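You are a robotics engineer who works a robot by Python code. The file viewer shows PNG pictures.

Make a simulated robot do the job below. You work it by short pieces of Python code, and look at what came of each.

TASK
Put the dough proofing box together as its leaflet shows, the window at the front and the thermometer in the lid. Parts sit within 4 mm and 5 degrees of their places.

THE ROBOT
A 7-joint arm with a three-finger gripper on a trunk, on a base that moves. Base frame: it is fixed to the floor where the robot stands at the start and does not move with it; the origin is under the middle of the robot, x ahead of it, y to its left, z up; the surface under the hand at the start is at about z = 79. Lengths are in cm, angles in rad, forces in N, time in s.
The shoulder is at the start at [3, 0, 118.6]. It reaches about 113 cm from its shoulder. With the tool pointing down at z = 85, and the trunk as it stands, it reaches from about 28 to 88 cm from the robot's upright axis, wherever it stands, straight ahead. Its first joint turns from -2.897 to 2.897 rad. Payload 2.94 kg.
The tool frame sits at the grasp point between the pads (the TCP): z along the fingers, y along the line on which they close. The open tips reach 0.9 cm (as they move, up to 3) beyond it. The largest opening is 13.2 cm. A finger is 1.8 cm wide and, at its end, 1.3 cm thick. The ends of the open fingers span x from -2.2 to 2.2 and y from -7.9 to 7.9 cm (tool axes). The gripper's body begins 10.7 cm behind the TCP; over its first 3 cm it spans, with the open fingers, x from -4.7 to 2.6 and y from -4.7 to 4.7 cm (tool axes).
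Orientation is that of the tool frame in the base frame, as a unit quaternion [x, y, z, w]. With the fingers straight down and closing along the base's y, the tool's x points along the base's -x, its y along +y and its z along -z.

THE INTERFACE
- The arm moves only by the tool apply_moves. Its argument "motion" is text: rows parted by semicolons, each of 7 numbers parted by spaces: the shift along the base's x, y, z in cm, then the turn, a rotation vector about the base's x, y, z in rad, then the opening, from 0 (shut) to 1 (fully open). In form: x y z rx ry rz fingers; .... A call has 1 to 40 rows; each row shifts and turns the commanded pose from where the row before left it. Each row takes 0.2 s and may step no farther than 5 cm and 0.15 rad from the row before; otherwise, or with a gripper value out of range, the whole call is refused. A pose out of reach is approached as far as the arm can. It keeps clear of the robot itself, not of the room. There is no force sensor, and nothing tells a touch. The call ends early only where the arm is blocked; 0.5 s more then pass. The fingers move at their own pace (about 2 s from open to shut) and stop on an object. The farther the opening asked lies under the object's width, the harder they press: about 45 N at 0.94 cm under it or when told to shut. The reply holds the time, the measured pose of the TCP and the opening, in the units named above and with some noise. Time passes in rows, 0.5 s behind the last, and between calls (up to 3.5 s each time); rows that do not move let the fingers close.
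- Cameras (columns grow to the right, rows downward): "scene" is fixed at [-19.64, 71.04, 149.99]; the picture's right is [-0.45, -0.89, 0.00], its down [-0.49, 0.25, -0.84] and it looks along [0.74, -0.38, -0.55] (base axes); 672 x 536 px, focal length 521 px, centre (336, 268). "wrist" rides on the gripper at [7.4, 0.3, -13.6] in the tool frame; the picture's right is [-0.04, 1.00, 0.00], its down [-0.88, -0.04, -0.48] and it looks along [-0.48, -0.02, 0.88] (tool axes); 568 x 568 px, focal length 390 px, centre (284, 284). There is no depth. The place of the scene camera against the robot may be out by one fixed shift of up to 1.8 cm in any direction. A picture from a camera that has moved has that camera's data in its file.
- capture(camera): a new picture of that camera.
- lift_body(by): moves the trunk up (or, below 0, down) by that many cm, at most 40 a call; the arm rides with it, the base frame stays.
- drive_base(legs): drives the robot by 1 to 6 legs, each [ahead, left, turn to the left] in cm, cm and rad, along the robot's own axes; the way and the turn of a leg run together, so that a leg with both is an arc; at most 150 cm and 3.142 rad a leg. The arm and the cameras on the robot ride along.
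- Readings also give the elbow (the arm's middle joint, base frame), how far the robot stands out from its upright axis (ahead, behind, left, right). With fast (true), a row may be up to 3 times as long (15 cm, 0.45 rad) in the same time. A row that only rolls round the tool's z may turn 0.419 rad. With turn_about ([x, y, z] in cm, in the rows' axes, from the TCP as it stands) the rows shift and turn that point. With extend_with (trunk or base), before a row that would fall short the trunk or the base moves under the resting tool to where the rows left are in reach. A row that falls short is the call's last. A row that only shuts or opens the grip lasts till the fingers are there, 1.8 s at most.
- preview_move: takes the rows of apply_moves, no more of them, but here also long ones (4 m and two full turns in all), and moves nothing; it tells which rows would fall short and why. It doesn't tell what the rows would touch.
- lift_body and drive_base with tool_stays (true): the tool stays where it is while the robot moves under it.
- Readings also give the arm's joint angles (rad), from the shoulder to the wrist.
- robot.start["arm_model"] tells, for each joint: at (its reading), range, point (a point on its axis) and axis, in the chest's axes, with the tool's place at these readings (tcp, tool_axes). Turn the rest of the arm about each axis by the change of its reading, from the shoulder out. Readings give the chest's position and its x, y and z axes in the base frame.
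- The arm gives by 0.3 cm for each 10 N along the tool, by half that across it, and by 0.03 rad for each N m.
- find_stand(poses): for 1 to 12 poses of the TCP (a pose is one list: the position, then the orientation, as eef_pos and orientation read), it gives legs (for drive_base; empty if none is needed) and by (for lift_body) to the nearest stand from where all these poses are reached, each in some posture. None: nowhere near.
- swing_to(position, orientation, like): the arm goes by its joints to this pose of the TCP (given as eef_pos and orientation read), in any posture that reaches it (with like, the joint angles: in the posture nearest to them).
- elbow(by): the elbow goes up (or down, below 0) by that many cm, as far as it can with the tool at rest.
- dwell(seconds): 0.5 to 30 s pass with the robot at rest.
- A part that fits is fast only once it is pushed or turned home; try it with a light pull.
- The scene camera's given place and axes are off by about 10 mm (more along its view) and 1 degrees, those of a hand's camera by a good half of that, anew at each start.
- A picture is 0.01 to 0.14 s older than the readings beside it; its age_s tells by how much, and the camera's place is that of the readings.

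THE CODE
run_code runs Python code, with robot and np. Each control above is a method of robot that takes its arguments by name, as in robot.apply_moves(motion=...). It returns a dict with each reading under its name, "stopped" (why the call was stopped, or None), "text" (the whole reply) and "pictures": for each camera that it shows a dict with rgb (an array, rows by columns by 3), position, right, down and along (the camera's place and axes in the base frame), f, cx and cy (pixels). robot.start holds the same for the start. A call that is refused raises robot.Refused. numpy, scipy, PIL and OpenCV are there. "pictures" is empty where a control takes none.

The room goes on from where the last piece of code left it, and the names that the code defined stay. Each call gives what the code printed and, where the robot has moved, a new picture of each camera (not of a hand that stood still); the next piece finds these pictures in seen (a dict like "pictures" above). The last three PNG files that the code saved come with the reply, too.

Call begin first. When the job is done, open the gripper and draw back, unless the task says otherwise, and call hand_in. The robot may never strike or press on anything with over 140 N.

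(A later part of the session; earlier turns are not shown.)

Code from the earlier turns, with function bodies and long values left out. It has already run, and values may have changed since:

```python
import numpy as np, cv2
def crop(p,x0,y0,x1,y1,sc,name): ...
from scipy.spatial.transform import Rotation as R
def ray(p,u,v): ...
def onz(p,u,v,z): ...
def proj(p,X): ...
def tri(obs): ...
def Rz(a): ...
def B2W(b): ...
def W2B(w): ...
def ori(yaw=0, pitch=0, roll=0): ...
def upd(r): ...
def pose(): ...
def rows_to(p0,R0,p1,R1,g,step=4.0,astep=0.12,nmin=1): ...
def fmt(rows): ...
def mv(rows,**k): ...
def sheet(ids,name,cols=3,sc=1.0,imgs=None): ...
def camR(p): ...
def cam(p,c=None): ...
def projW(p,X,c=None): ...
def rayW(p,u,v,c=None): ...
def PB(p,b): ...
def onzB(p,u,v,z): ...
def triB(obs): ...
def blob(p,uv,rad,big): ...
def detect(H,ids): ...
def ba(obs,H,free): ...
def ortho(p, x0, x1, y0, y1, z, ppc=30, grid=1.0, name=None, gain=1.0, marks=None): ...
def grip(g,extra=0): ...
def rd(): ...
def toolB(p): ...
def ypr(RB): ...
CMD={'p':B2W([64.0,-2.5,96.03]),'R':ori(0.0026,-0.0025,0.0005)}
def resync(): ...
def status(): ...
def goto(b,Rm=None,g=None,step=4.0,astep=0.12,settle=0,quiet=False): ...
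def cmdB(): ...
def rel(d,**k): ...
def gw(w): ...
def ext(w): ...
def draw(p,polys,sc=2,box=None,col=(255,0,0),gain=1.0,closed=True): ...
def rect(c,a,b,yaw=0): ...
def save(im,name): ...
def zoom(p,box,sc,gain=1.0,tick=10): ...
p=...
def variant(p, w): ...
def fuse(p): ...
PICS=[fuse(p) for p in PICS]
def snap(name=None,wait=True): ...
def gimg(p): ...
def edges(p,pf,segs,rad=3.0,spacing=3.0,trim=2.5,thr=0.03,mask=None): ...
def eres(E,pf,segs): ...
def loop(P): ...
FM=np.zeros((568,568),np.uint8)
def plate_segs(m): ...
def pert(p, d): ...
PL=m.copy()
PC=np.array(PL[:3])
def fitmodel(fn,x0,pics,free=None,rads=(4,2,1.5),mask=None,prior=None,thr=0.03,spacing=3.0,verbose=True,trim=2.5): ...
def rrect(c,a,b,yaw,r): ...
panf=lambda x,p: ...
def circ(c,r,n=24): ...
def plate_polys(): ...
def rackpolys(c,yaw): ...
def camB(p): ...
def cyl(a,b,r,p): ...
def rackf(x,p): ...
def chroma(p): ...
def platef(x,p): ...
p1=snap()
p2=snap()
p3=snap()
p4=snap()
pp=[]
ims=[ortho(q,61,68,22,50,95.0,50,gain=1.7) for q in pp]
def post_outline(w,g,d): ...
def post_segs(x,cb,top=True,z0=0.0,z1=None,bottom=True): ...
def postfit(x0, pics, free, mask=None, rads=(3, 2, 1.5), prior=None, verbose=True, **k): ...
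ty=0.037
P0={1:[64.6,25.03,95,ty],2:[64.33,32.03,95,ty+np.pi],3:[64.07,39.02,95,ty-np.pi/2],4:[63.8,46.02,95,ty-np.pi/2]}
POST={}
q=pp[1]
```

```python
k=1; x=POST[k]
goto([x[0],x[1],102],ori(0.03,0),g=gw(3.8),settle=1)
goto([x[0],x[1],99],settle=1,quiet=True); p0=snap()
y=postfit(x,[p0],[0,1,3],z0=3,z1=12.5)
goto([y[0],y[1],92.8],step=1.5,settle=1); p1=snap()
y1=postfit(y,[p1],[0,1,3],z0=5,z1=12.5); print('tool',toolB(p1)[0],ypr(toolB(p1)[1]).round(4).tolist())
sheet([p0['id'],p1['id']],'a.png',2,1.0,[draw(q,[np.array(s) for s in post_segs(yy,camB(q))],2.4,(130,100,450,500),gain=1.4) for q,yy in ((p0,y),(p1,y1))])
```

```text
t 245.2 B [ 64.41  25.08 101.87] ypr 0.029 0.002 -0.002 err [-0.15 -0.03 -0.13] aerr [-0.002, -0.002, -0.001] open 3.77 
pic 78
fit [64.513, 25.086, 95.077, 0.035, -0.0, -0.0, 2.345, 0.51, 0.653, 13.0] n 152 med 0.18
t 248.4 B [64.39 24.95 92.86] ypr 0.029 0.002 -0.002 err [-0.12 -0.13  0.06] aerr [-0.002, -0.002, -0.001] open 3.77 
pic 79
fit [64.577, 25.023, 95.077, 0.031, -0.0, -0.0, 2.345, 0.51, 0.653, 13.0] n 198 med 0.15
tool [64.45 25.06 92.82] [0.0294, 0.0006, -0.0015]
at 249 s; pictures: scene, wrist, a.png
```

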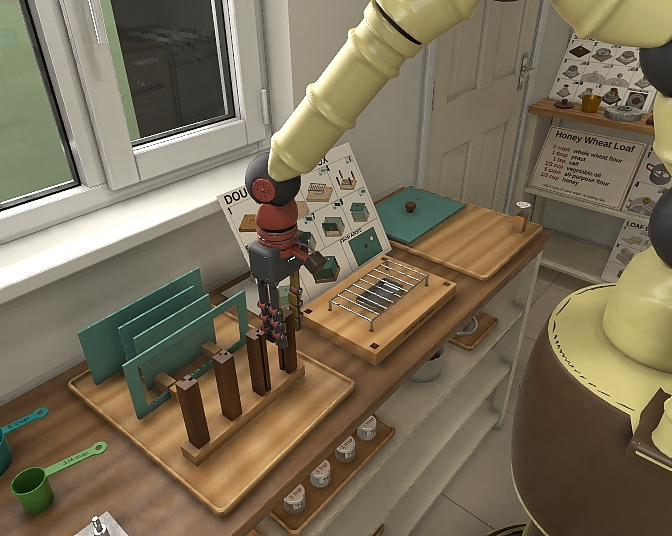

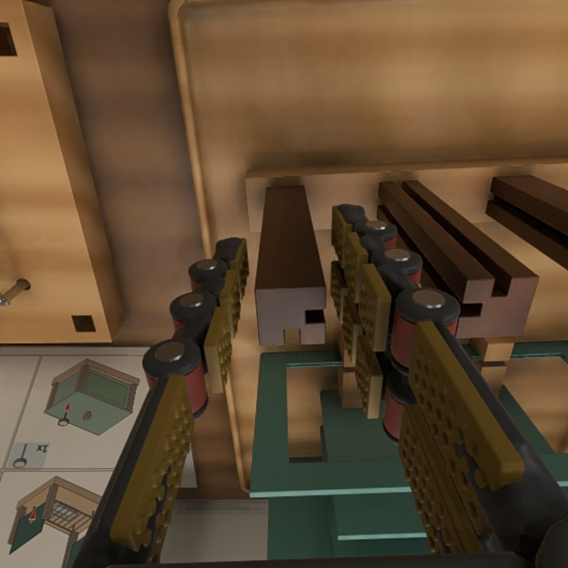

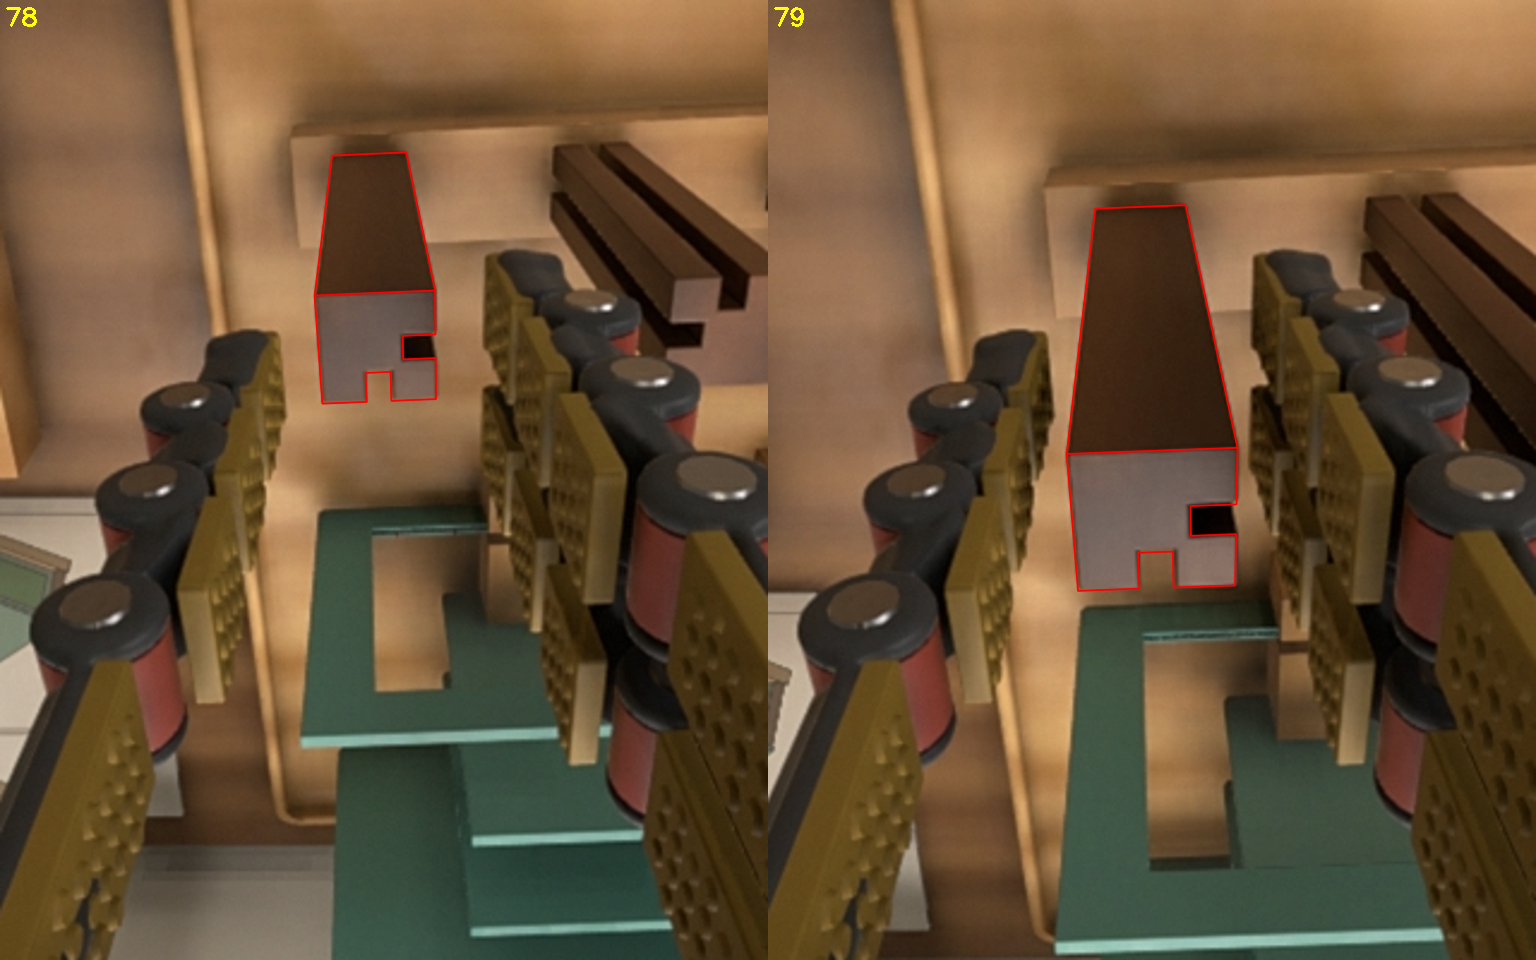

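```python
rel([0.12,-0.04,0],settle=1)
grip(gw(2.8)); grip(gw(1.3),1); status(); p1=snap()
y1=postfit(y1,[p1],[0,1,2,3,4,5],z0=6,z1=12.5); print('tool',toolB(p1)[0],ypr(toolB(p1)[1]).round(4).tolist())
rel([0,0,1.0],step=0.5); rel([0,0,5],step=1.0,settle=1); p2=snap()
y2=postfit(y1+np.r_[0,0,6,np.zeros(7)],[p2],[0,1,2,3,4,5],z0=6,z1=12.5); print('tool',toolB(p2)[0],ypr(toolB(p2)[1]).round(4).tolist())
sheet([p1['id'],p2['id']],'a.png',2,1.0,[draw(q,[np.array(s) for s in post_segs(yy,camB(q))],3,(170,130,410,430),gain=1.4) for q,yy in ((p1,y1),(p2,y2))])
sc=robot.capture(camera='scene')['pictures']['scene']; crop(sc,230,250,340,390,8,'b.png')
```

```text
t 249.4 B [64.53 25.05 92.87] ypr 0.029 0.002 -0.002 err [-0.1  -0.    0.07] aerr [-0.002, -0.002, -0.001] open 3.77 
opening 2.74
opening 2.43
t 251.6 B [64.53 25.08 92.76] ypr 0.031 0.002 0.002 err [-0.1   0.03 -0.04] aerr [0.002, -0.002, 0.001] open 2.43 
pic 80
fit [64.629, 25.058, 95.023, 0.036, 0.002, 0.004, 2.345, 0.51, 0.653, 13.0] n 190 med 0.19
tool [64.59 25.05 92.79] [0.0305, 0.003, 0.0013]
t 252.8 B [64.52 25.09 93.69] ypr 0.031 0.003 0.003 err [-0.12  0.05 -0.11] aerr [0.004, -0.003, 0.001] open 2.43 
t 254.2 B [64.61 25.01 98.77] ypr 0.031 0.003 0.003 err [-0.02 -0.04 -0.03] aerr [0.004, -0.003, 0.001] open 2.43 
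pic 81
fit [64.636, 25.052, 101.044, 0.04, 0.003, 0.002, 2.345, 0.51, 0.653, 13.0] n 182 med 0.15
tool [64.61 25.05 98.79] [0.0309, 0.003, 0.0024]
at 255 s; pictures: scene, wrist, a.png, b.png
```

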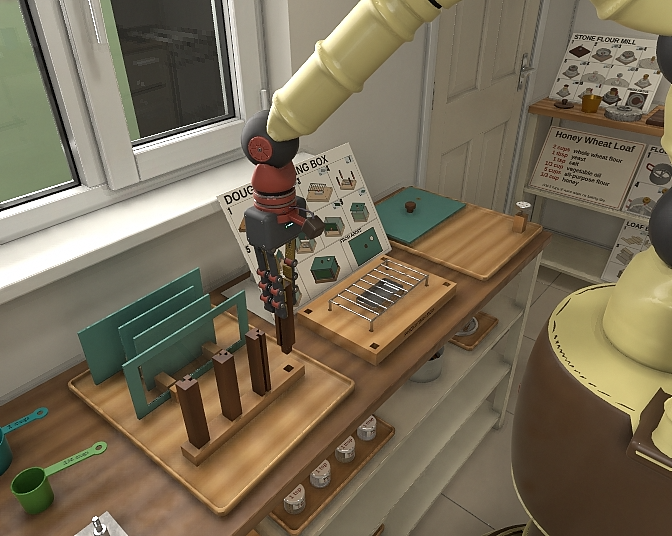

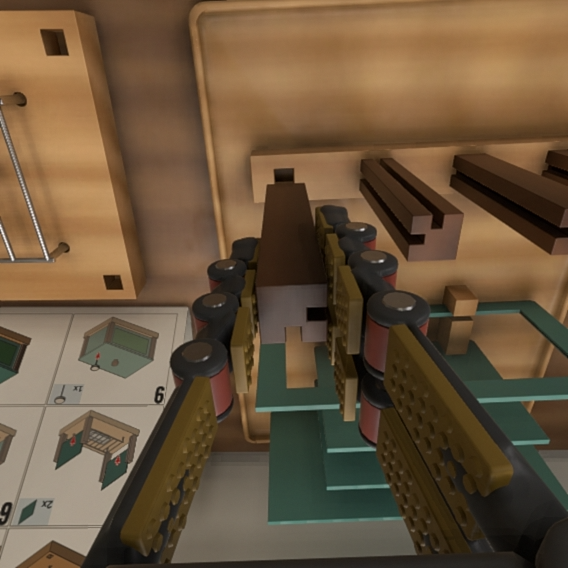

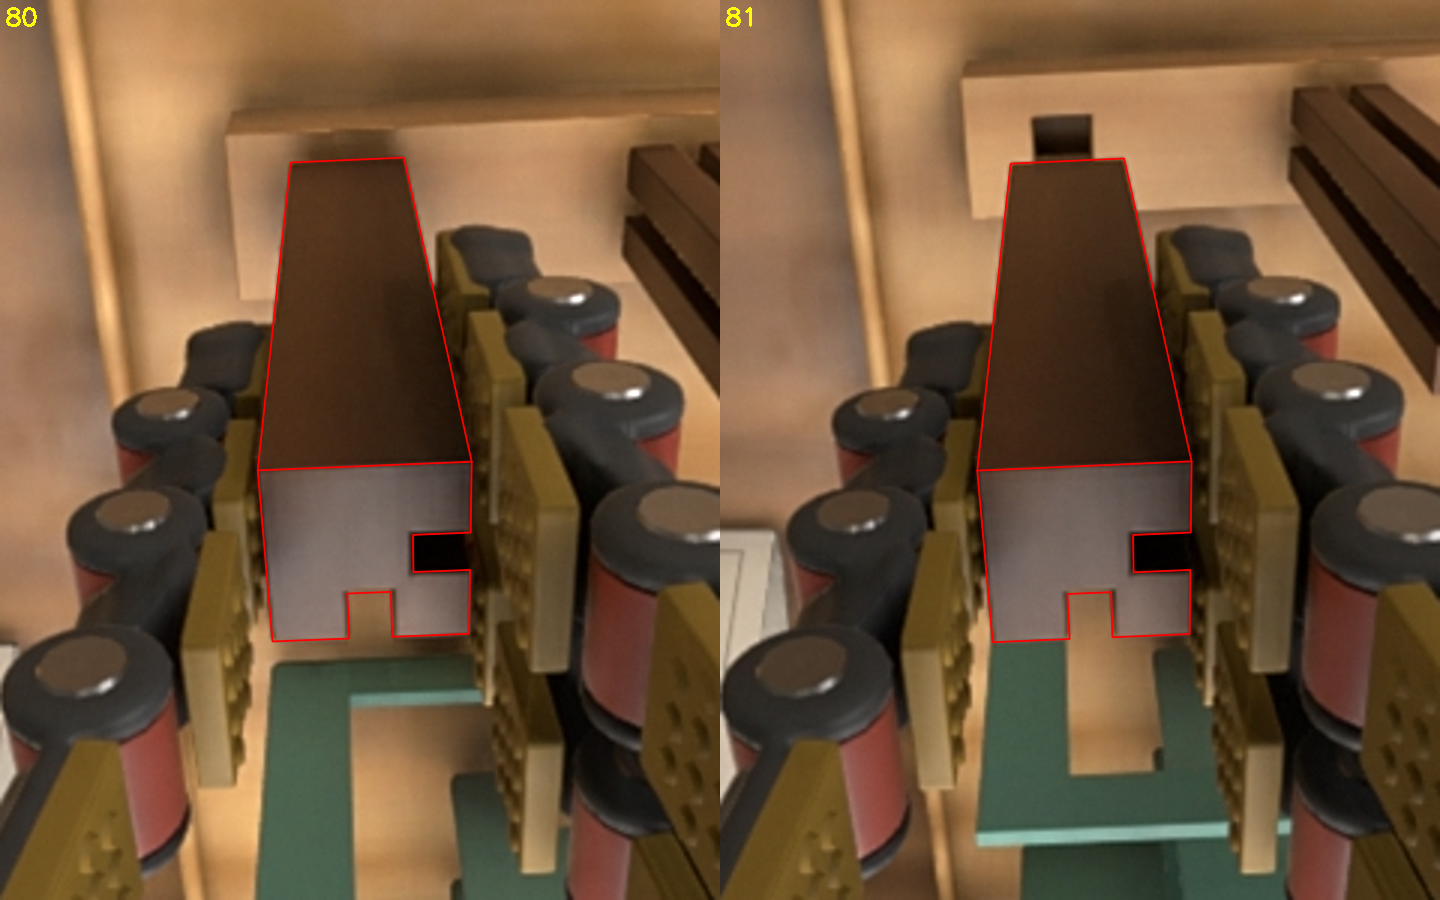

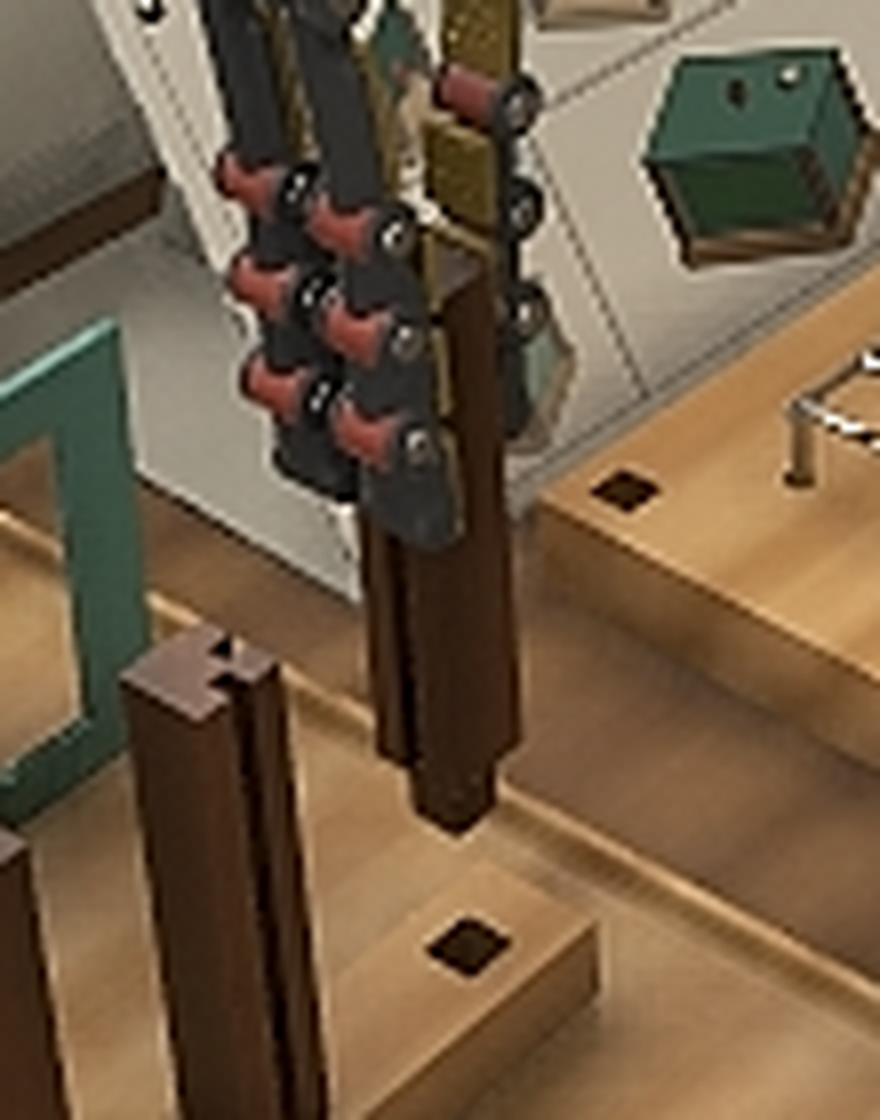

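```python
GM=np.zeros((568,568),np.uint8)
cv2.fillPoly(GM,[np.array([(255,176),(312,176),(318,200),(352,198),(383,222),(403,258),(436,298),(434,330),(568,500),(568,568),(76,568),(165,380),(166,343),(202,258),(228,233),(255,230)]),np.array([[0,548],[568,540],[568,568],[0,568]])],1)
HOLE={'FR':(-1,-1),'FL':(-1,1),'BR':(1,-1),'BL':(1,1)}
def holeB(nm,x=None):
    x=np.r_[PC,0] if x is None else x
    sx,sy=HOLE[nm]; return x[:3]+Rz(x[3]).apply([sx*17.627/2,sy*27.633/2,0])
def platef2(x,p): return plate_segs([x[0],x[1],x[2],x[3],*PL[4:]])
def inhand(x,p):
    t,Q=toolB(p); return Q.inv().apply(x[:3]-t), Q.inv()*R.from_rotvec([x[4],x[5],0])*Rz(x[3])
def fromhand(h,p,x):
    t,Q=toolB(p); y=np.array(x,float); y[:3]=t+Q.apply(h[0]); Rm=Q*h[1]
    zt=Rm.apply([0,0,1]); tilt=np.cross([0,0,1],zt); y[4:6]=tilt[:2]; y[3]=(R.from_rotvec(tilt).inv()*Rm).as_rotvec()[2]; return y
def wrap(a,per=2*np.pi): return (a+per/2)%per-per/2
def meas_post(p,nm,h,x,show=None,TL=15.4):
    pl=fitmodel(platef2,[*PC,0],[p],free=[0,1,2,3],rads=(3,1.5),mask=GM,prior=[0.2,0.2,0.05,0.003],verbose=False)
    y=postfit(fromhand(h,p,x),[p],[0,1,2,3,4,5],z0=6,z1=12.5,verbose=False,prior=[1,1,0.02,1,1,1,1,1,1,1])
    Q=R.from_rotvec([y[4],y[5],0]); tip=y[:3]+Q.apply([0,0,-TL]); hb=holeB(nm,pl)
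    d=tip-hb; dy=wrap(y[3]-pl[3],np.pi/2)
    print('plate off',(pl[:3]-PC),'%.4f'%pl[3],'| tip-hole',np.round(d,3).tolist(),'dyaw %.4f tilt %.4f %.4f'%(dy,y[4],y[5]),'inhand',inhand(y,p)[0])
    if show:
        save(draw(p,[np.array(s) for s in post_segs(y,camB(p))]+[np.array(s) for s in platef2(pl,p)],2.6,(30,20,568,400),gain=1.3),show)
    return d,dy,y,pl
HND=inhand(y2,p2); XP=y2; print(HND[0])
goto([64.6,25.05,101.5],quiet=True)
hb=holeB('FR')
goto([hb[0],15,101.5],ori(0,0),quiet=True)
goto([hb[0],hb[1],101.5],quiet=True)
goto([hb[0],hb[1],96.3],step=1.5,settle=2); p1=snap()
d,dy,y,pl=meas_post(p1,'FR',HND,XP,'a.png')
sc=robot.capture(camera='scene')['pictures']['scene']; crop(sc,400,220,490,310,10,'b.png')
```

```text
[-0.03  0.01 -2.26]
t 261.7 B [ 55.23 -17.23  96.33] ypr -0.002 -0.002 0.002 err [-0.18  0.06  0.03] aerr [0.002, 0.002, -0.002] open 2.43 
pic 82
plate off [-0.04  0.   -0.05] -0.0009 | tip-hole [-0.013, 0.091, 0.665] dyaw 0.0092 tilt 0.0010 0.0076 inhand [-0.05  0.03 -2.22]
at 262 s; pictures: scene, wrist, a.png, b.png
```

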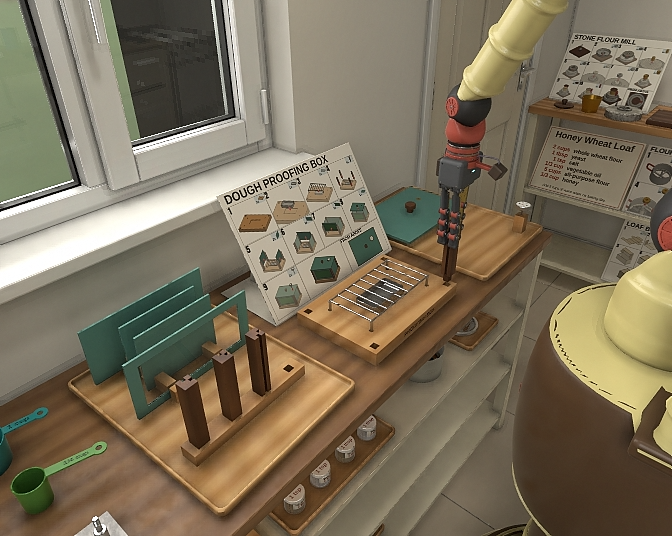

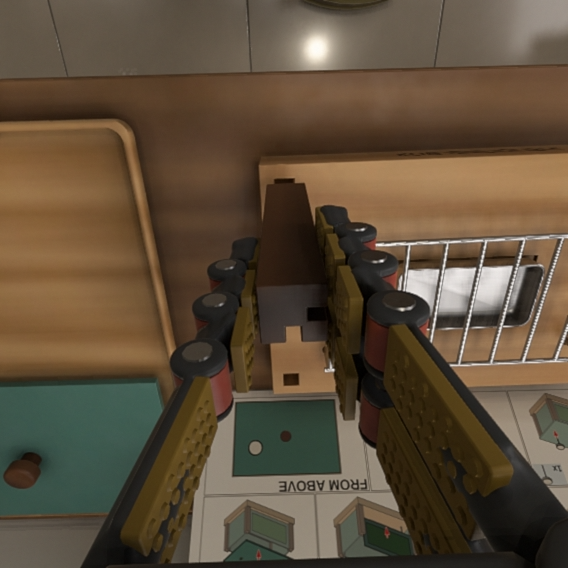

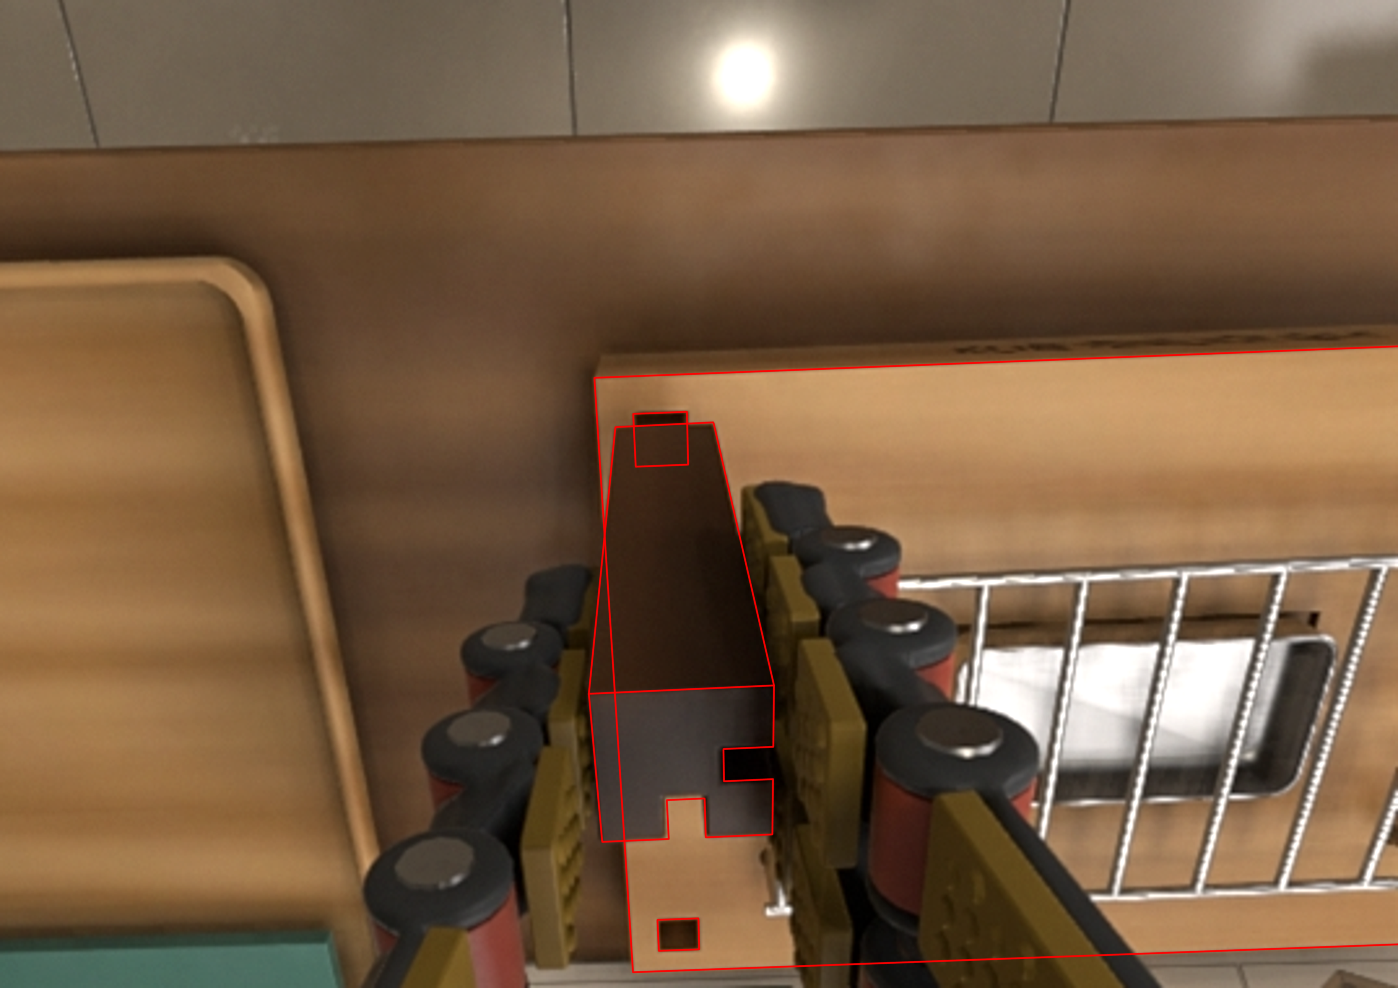

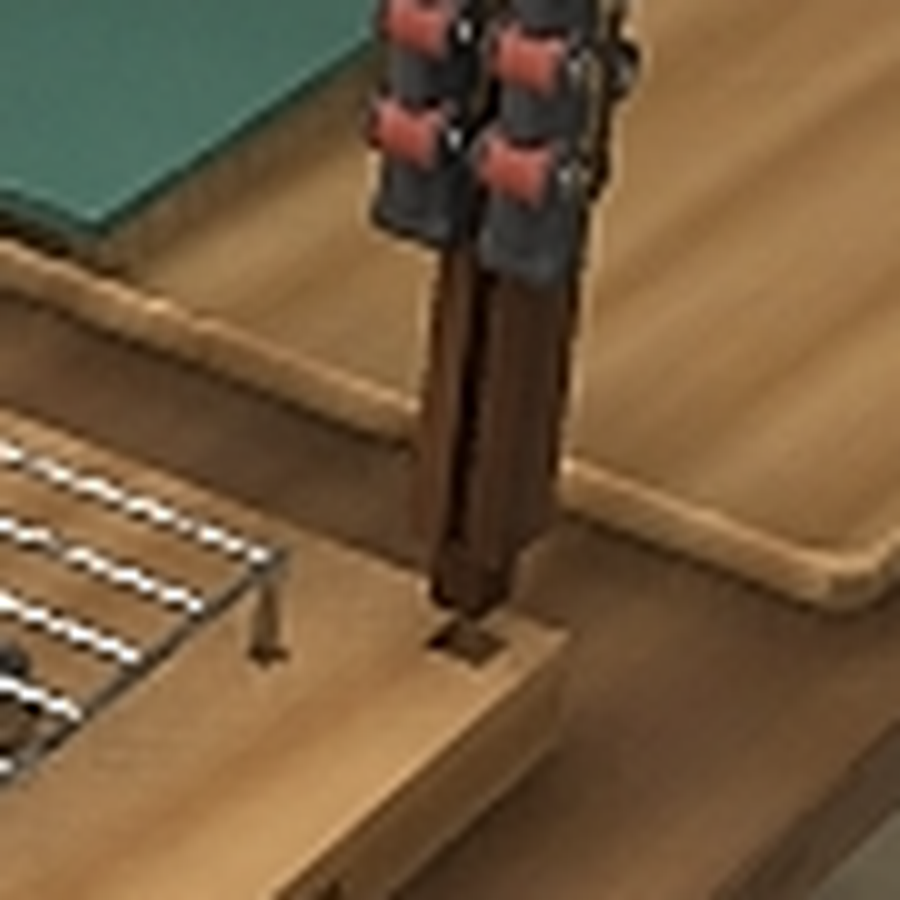

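```python
def adjust(dpos,drot,pivot,**k):
    # rotate by drot (bench rotvec) about pivot (bench point), then shift by dpos
    Q=R.from_rotvec(drot); b=cmdB(); nb=pivot+Q.apply(b-pivot)+np.array(dpos)
    return goto(nb,R.from_rotvec(B2W(drot))*CMD['R'],**k)
def servo_post(nm,n=4,tol=0.03,dz=0.0,tilt=True):
    for i in range(n):
        p=snap(); d,dy,y,pl=meas_post(p,nm,HND,XP,TL=15.0)
        if max(abs(d[0]),abs(d[1]))<tol and abs(dy)<0.012 and dz==0 and (not tilt or max(abs(y[4]),abs(y[5]))<0.007): return d
        if i==n-1: return d
        big=abs(dy)>=0.012 or (tilt and max(abs(y[4]),abs(y[5]))>=0.007)
        dr=np.array([-y[4]*0.8,-y[5]*0.8,-dy]) if big else np.zeros(3)
        adjust([-d[0]*0.9,-d[1]*0.9,dz],dr,y[:3]-[0,0,15],settle=2,quiet=True); dz=0
d=servo_post('FR',n=5,dz=-0.7)
status()
sc=robot.capture(camera='scene')['pictures']['scene']; crop(sc,420,250,480,310,14,'b.png')
```

```text
pic 83
plate off [-0.03  0.   -0.07] -0.0011 | tip-hole [-0.019, 0.096, 1.077] dyaw 0.0104 tilt 0.0012 0.0076 inhand [-0.05  0.03 -2.21]
pic 84
plate off [-0.01  0.05 -0.08] -0.0002 | tip-hole [-0.012, 0.011, 0.413] dyaw 0.0011 tilt 0.0065 0.0005 inhand [-0.05  0.03 -2.22]
t 263.9 B [ 55.44 -17.37  95.62] ypr -0.010 0.006 0.009 err [ 0.09 -0.01  0.02] aerr [0.01, 0.0, 0.001] open 2.43
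at 264 s; pictures: scene, wrist, b.png
```

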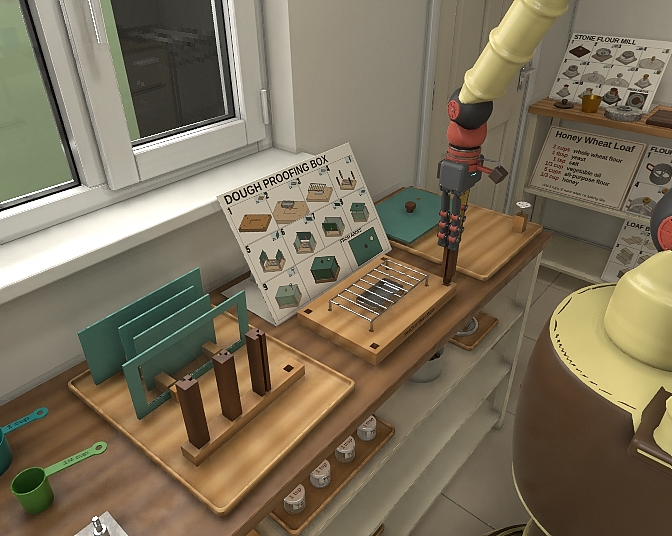

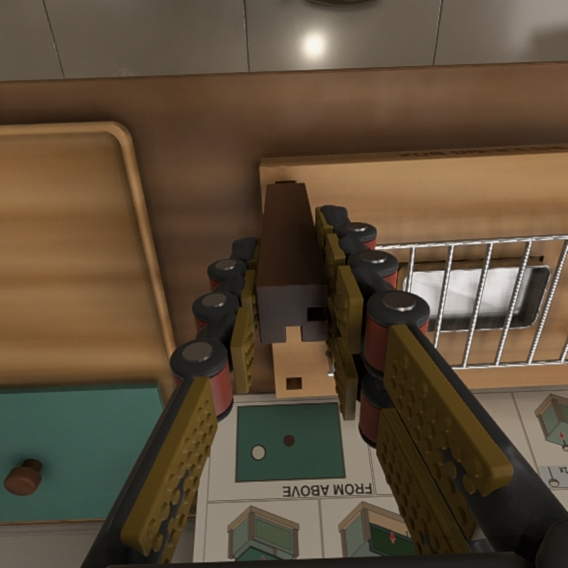

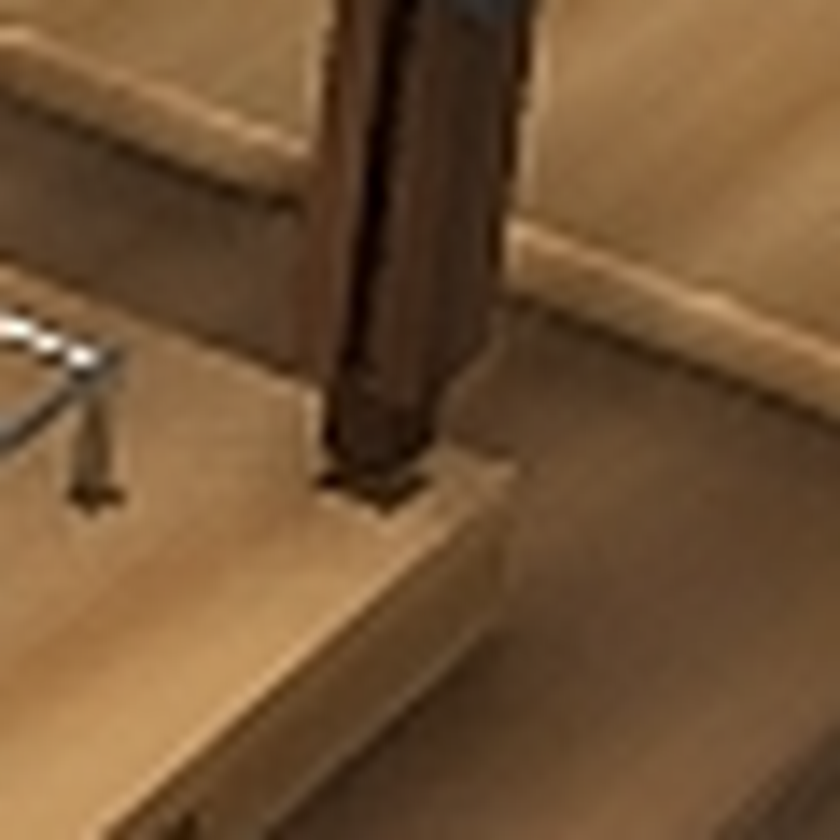

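```python
def step_post(nm,dz,corr=None,step=0.2):
    c=np.zeros(2) if corr is None else -np.array(corr[:2])
    rel([c[0],c[1],dz],step=step,settle=1); p=snap(); return meas_post(p,nm,HND,XP,TL=15.0)
d,dy,y,pl=step_post('FR',-0.35)
d=servo_post('FR',n=3,tilt=False)
d,dy,y,pl=step_post('FR',-0.6)
sc=robot.capture(camera='scene')['pictures']['scene']; crop(sc,420,250,480,310,14,'b.png')
```

```text
t 264.6 B [ 55.35 -17.46  95.23] ypr -0.010 0.009 0.002 err [-0.01 -0.1  -0.02] aerr [0.003, -0.003, 0.001] open 2.43 
pic 85
plate off [-0.07 -0.01 -0.05] -0.0002 | tip-hole [-0.077, -0.053, 0.023] dyaw -0.0009 tilt -0.0004 0.0039 inhand [-0.04  0.03 -2.24]
pic 86
plate off [-0.07 -0.01 -0.05] -0.0003 | tip-hole [0.005, -0.046, 0.016] dyaw -0.0001 tilt 0.0000 -0.0011 inhand [-0.05  0.03 -2.22]
pic 87
plate off [-0.08  0.01 -0.05] -0.0003 | tip-hole [0.004, -0.041, 0.002] dyaw 0.0016 tilt 0.0005 -0.0004 inhand [-0.05  0.03 -2.21]
pic 88
plate off [-0.08  0.01 -0.1 ] -0.0003 | tip-hole [0.063, 0.014, 0.055] dyaw 0.0006 tilt 0.0003 -0.0012 inhand [-0.05  0.03 -2.21]
t 269.3 B [ 55.21 -17.3   94.64] ypr -0.010 0.009 0.002 err [-0.14 -0.02 -0.01] aerr [0.003, -0.003, 0.001] open 2.43 
pic 89
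plate off [-0.06  0.   -0.11] 0.0001 | tip-hole [0.01, 0.013, -0.53] dyaw -0.0006 tilt -0.0010 -0.0024 inhand [-0.05  0.03 -2.23]
at 270 s; pictures: scene, wrist, b.png
```

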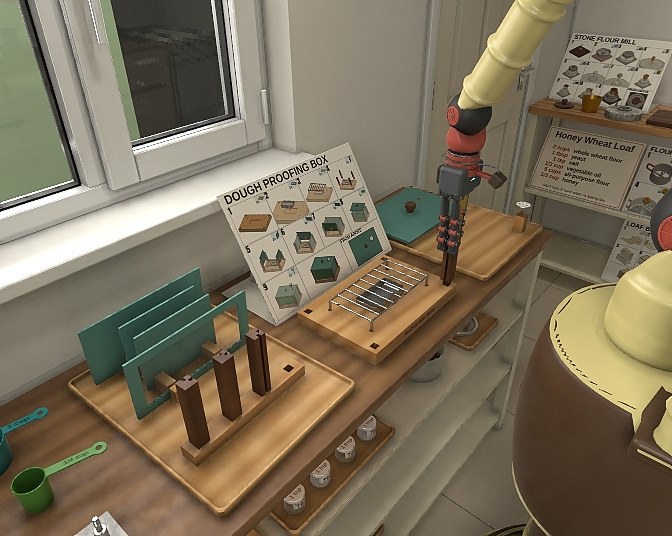

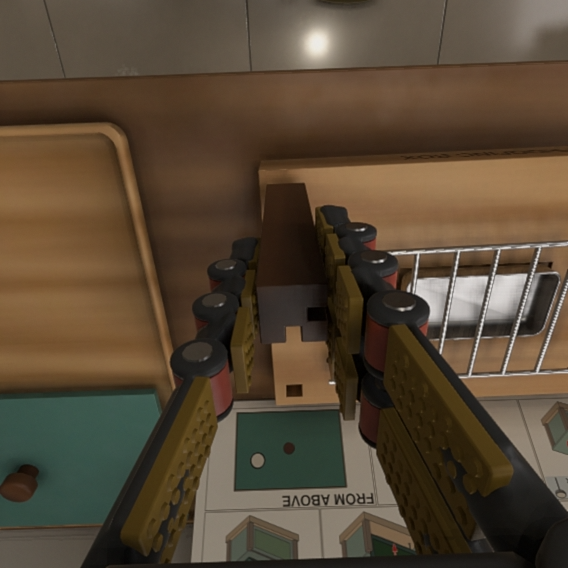

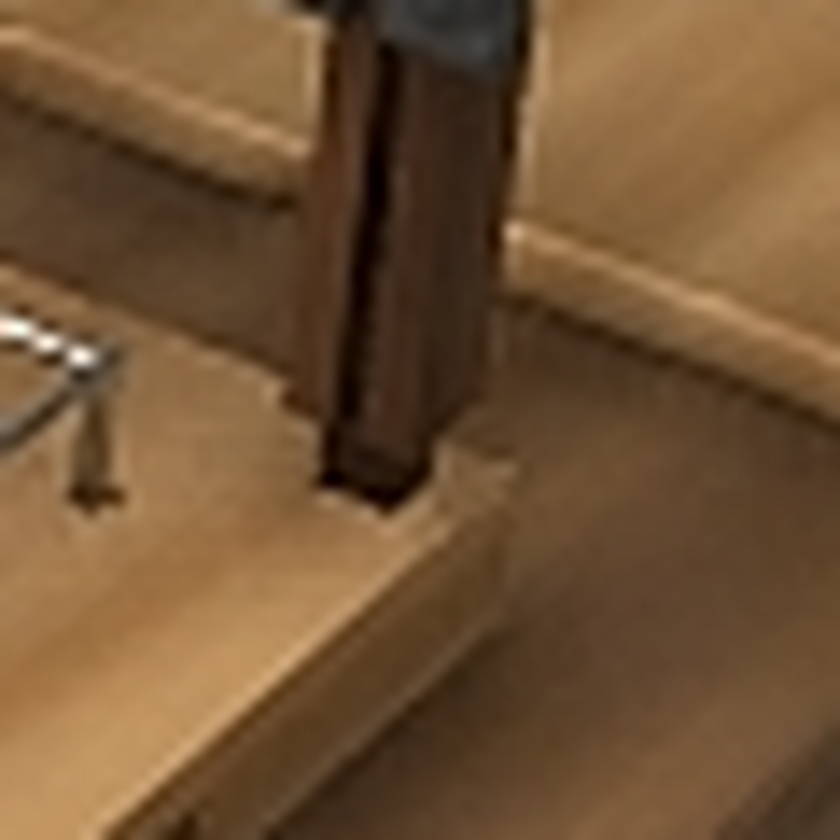

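```python
for dz in (-0.6,-0.6,-0.3,-0.3,-0.3):
    d,dy,y,pl=step_post('FR',dz)
sc=robot.capture(camera='scene')['pictures']['scene']; crop(sc,420,250,480,310,14,'b.png')
```

```text
t 270.6 B [ 55.25 -17.23  94.13] ypr -0.010 0.009 0.002 err [-0.09  0.06  0.08] aerr [0.003, -0.003, 0.001] open 2.43 
pic 90
plate off [-0.05  0.   -0.05] -0.0002 | tip-hole [-0.033, 0.056, -1.129] dyaw -0.0033 tilt -0.0009 -0.0011 inhand [-0.05  0.03 -2.23]
t 272.0 B [ 55.27 -17.2   93.49] ypr -0.010 0.009 0.002 err [-0.08  0.08  0.04] aerr [0.003, -0.003, 0.001] open 2.43 
pic 91
plate off [-0.02 -0.   -0.1 ] 0.0002 | tip-hole [-0.042, 0.057, -1.726] dyaw -0.0019 tilt -0.0011 -0.0005 inhand [-0.05  0.03 -2.22]
t 273.4 B [ 55.33 -17.35  93.25] ypr -0.010 0.006 0.001 err [-0.01 -0.07  0.1 ] aerr [0.002, -0.0, 0.001] open 2.43 
pic 92
plate off [-0.04  0.   -0.12] -0.0011 | tip-hole [0.015, -0.018, -1.941] dyaw -0.0032 tilt -0.0015 -0.0012 inhand [-0.05  0.03 -2.23]
t 274.6 B [ 55.32 -17.35  93.25] ypr -0.010 0.009 0.002 err [-0.03 -0.07  0.4 ] aerr [0.003, -0.003, 0.001] open 2.43 
pic 93
plate off [-0.19  0.    0.31] -0.0008 | tip-hole [0.149, -0.021, -2.529] dyaw -0.0028 tilt -0.0026 0.0008 inhand [-0.05  0.03 -2.23]
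t 275.8 B [ 55.34 -17.35  93.24] ypr -0.010 0.006 0.001 err [-0.   -0.07  0.69] aerr [0.002, -0.0, 0.001] open 2.43 
pic 94
plate off [-0.19  0.    0.18] -0.0012 | tip-hole [0.158, 0.015, -2.555] dyaw -0.0025 tilt -0.0022 0.0010 inhand [-0.05  0.04 -2.23]
at 276 s; pictures: scene, wrist, b.png
```

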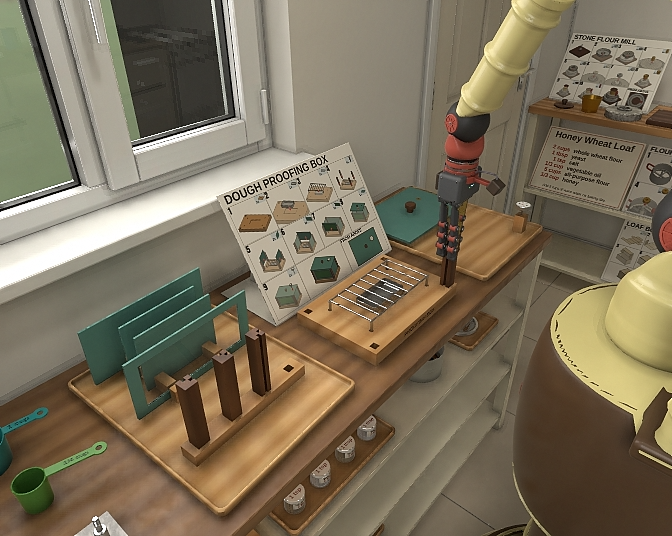

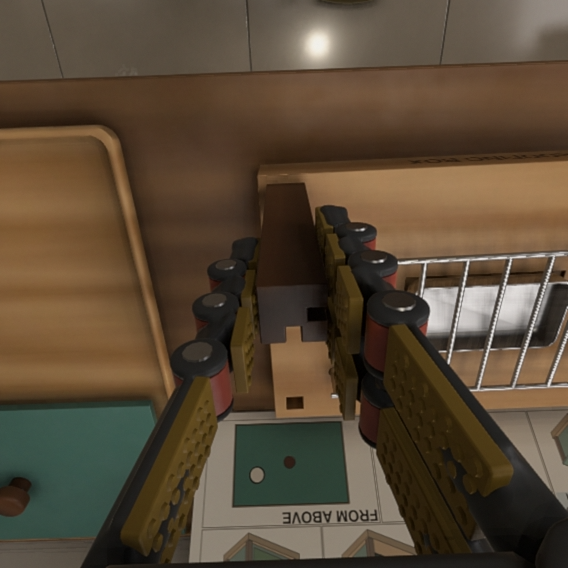

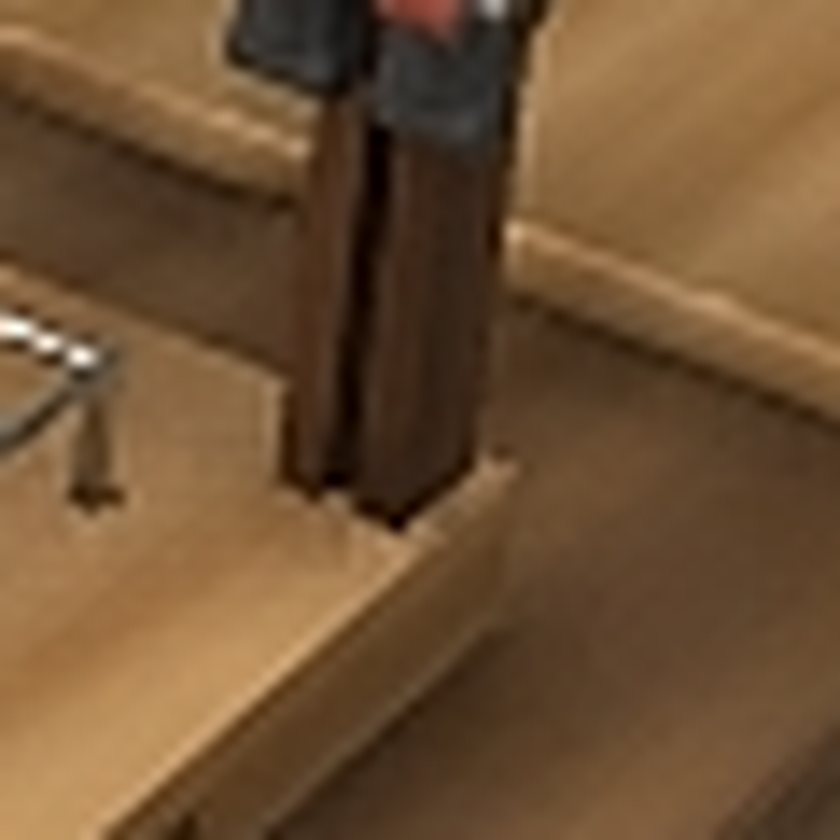

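```python
def fuse(p):
    if 'raw' in p: return p
    ok='cp' in p and np.linalg.norm(p['cp']-(p['tcp']+B2W(toolB(p)[0]))/2)<0.25
    q=variant(p,((1,1,2 if ok else 0),(1,1,0.3 if ok else 0))); q['raw']=p; return q
b=cmdB()
goto([b[0],b[1],93.25],step=0.3,settle=1); pA=snap(); meas_post(pA,'FR',HND,XP,TL=15.0)
goto([b[0],b[1],93.6],step=0.15,settle=1); pB=snap(); meas_post(pB,'FR',HND,XP,TL=15.0)
scB=robot.capture(camera='scene')['pictures']['scene']
goto([b[0],b[1],92.6],step=0.3,settle=1); pC=snap(); meas_post(pC,'FR',HND,XP,TL=15.0)
scC=robot.capture(camera='scene')['pictures']['scene']
sheet([1,2],'b.png',2,12,[s_['rgb'][250:310,420:480] for s_ in (scB,scC)])
```

```text
t 277.2 B [ 55.33 -17.36  93.25] ypr -0.010 0.009 0.002 err [-0.02 -0.08  0.  ] aerr [0.003, -0.003, 0.001] open 2.43 
pic 95
plate off [-0.06  0.   -0.08] -0.0010 | tip-hole [0.013, 0.009, -1.947] dyaw -0.0033 tilt -0.0011 -0.0009 inhand [-0.05  0.04 -2.23]
t 278.6 B [ 55.33 -17.17  93.46] ypr -0.010 0.008 0.000 err [-0.01  0.11 -0.14] aerr [0.001, -0.002, 0.001] open 2.43 
pic 96
plate off [-0.03  0.   -0.05] -0.0005 | tip-hole [-0.001, 0.019, -1.641] dyaw -0.0029 tilt -0.0026 -0.0006 inhand [-0.05  0.03 -2.24]
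t 280.2 B [ 55.39 -17.19  93.3 ] ypr -0.010 0.006 0.001 err [0.05 0.09 0.7 ] aerr [0.002, -0.0, 0.001] open 2.43 
pic 97
plate off [-0.02 -0.   -0.07] -0.0001 | tip-hole [-0.012, 0.089, -1.943] dyaw -0.0048 tilt -0.0032 0.0028 inhand [-0.05  0.03 -2.23]
at 281 s; pictures: scene, wrist, b.png
```

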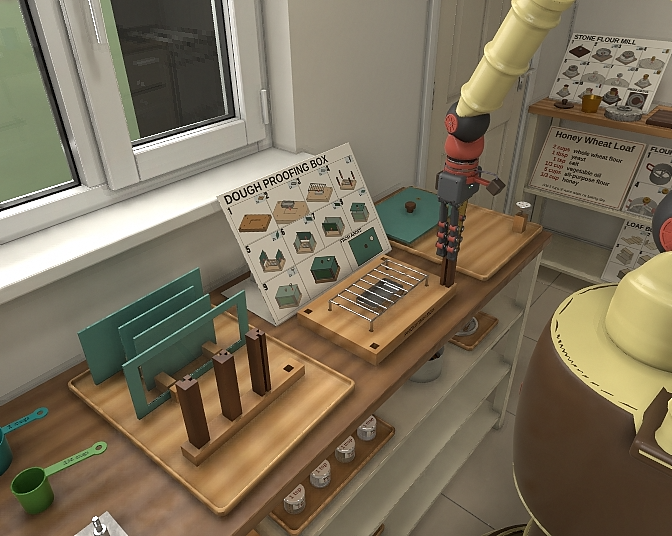

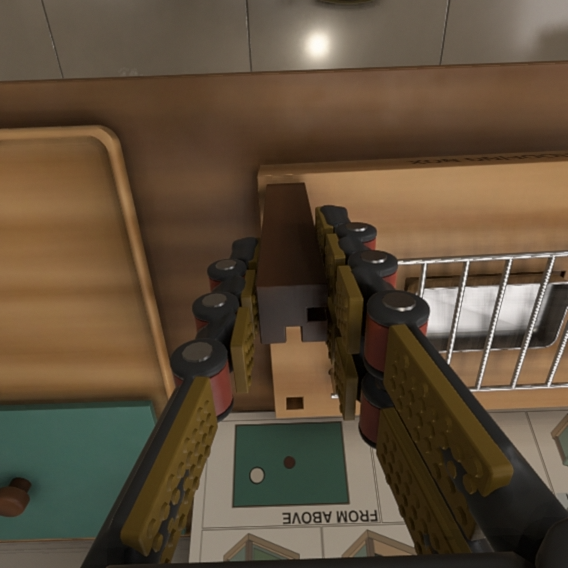

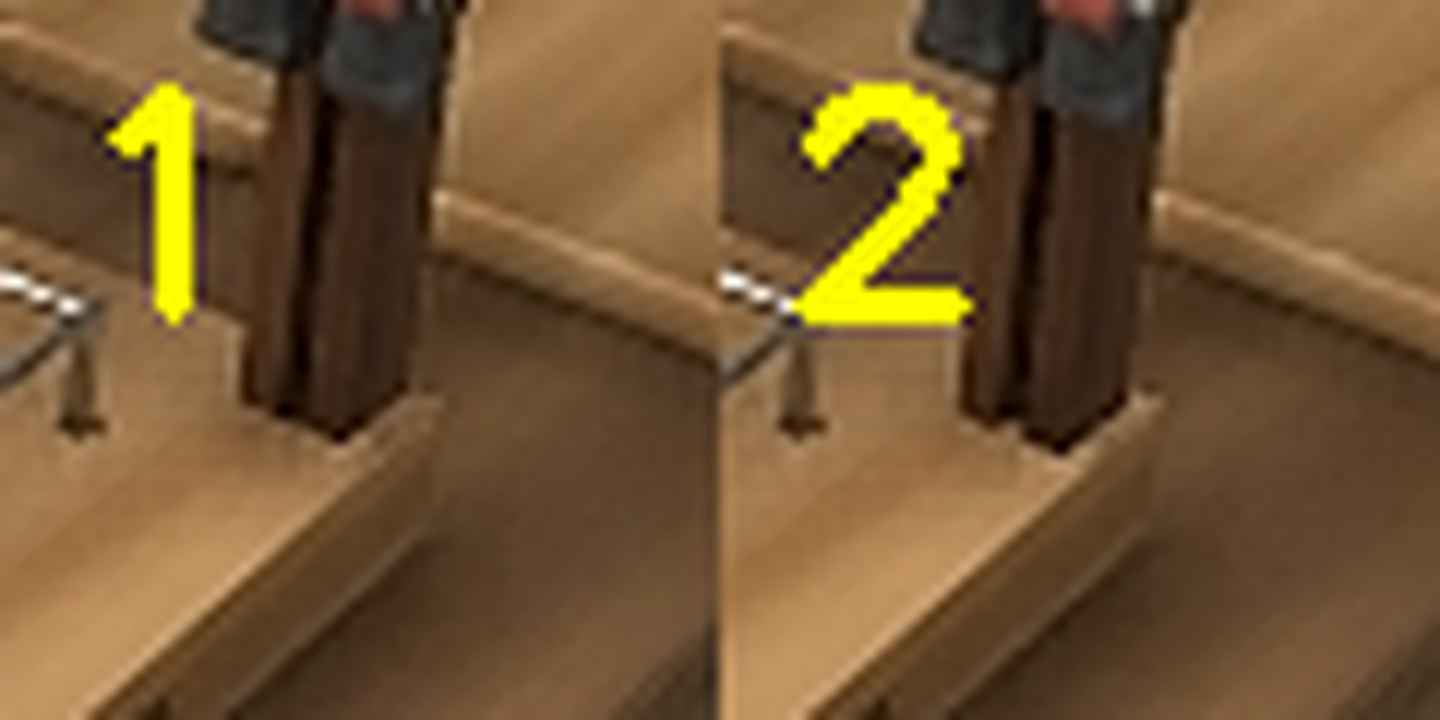

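```python
goto([b[0],b[1]-0.04,93.3],step=0.3,settle=1)
goto([b[0],b[1]-0.04,92.05],step=0.25,settle=1); pC=snap(); meas_post(pC,'FR',HND,XP,TL=15.0)
goto([b[0],b[1]-0.04,93.6],step=0.25,settle=1); pB=snap(); meas_post(pB,'FR',HND,XP,TL=15.0)
```

```text
t 281.6 B [ 55.41 -17.25  93.31] ypr -0.010 0.005 0.003 err [0.06 0.07 0.01] aerr [0.004, 0.001, 0.001] open 2.43 
t 282.9 B [ 55.32 -17.29  93.26] ypr -0.010 0.008 0.000 err [-0.03  0.04  1.21] aerr [0.001, -0.002, 0.001] open 2.43 
pic 98
plate off [-0.21  0.    0.31] -0.0004 | tip-hole [0.078, 0.018, -2.307] dyaw -0.0083 tilt -0.0007 0.0144 inhand [-0.12  0.02 -2.26]
t 285.9 B [ 55.26 -17.35  93.5 ] ypr -0.010 0.012 -0.000 err [-0.09 -0.03 -0.1 ] aerr [0.0, -0.006, 0.001] open 2.43 
pic 99
plate off [-0.09  0.   -0.03] -0.0008 | tip-hole [-0.049, -0.0, -1.66] dyaw -0.0043 tilt 0.0013 0.0106 inhand [-0.11  0.02 -2.25]
at 286 s; pictures: scene, wrist
```

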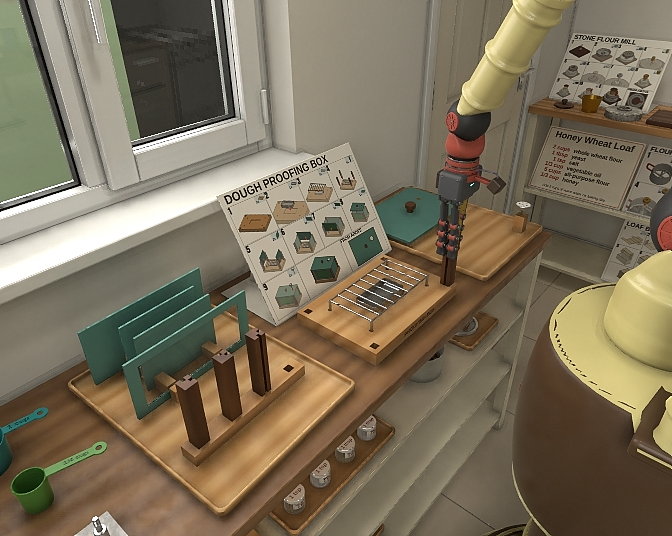

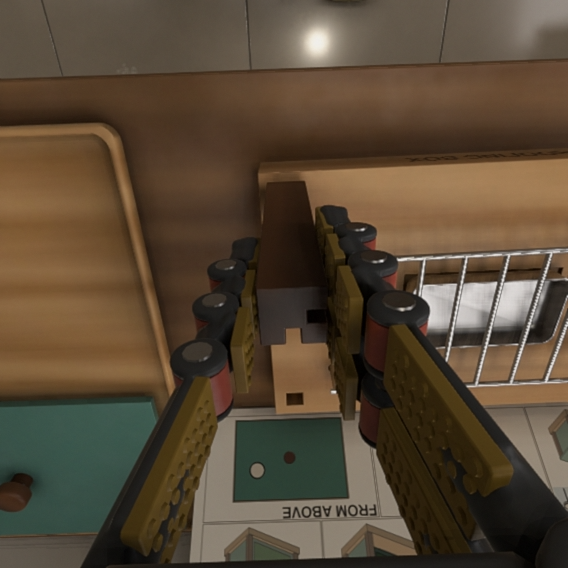

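```python
for i in (92,93,94,95,96,97,98,99):
    p=PICS[i]; pl=fitmodel(platef2,[*PC,0],[p],free=[0,1,2,3],rads=(3,2,1.5),mask=GM,verbose=False)
    print(i,'cam-plate',camB(p)-pl[:3],'rawcam',toolB(p['raw'])[0],'tcp',W2B(p['tcp']),'cmd',W2B(p['cp']))
HND=inhand(postfit(fromhand(HND,pB,XP),[pB],[0,1,2,3,4,5],z0=6,z1=12.5),pB)
d=servo_post('FR',n=4,tol=0.04)
b=cmdB(); goto([b[0],b[1],93.15],step=0.2,settle=1); p=snap(); meas_post(p,'FR',HND,XP,TL=15.0)
grip(gw(3.0)); grip(gw(4.2)); p=snap(); meas_post(p,'FR',HND,XP,TL=15.0)
goto([b[0],b[1],101],step=2,settle=1); p=snap()
```

```text
92 cam-plate [-16.27 -13.55  24.24] rawcam [ 55.32 -17.29  93.29] tcp [ 55.31 -17.36  93.25] cmd [ 55.35 -17.28  93.15]
Traceback (most recent call last):
  File "code38", line 3, in <module>
    p=PICS[i]; pl=fitmodel(platef2,[*PC,0],[p],free=[0,1,2,3],rads=(3,2,1.5),mask=GM,verbose=False)
                  ~~~~~~~~^^^^^^^^^^^^^^^^^^^^^^^^^^^^^^^^^^^^^^^^^^^^^^^^^^^^^^^^^^^^^^^^^^^^^^^^^
  File "code19", line 12, in fitmodel
    rr=least_squares(f,x[free],loss='cauchy',f_scale=0.5); x[free]=rr.x
  File "code19", line 11, in f
    return np.concatenate(o)
           ~~~~~~~~~~~~~~^^^
ValueError: need at least one array to concatenate
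at 286 s; pictures: none, as the robot has not moved
```

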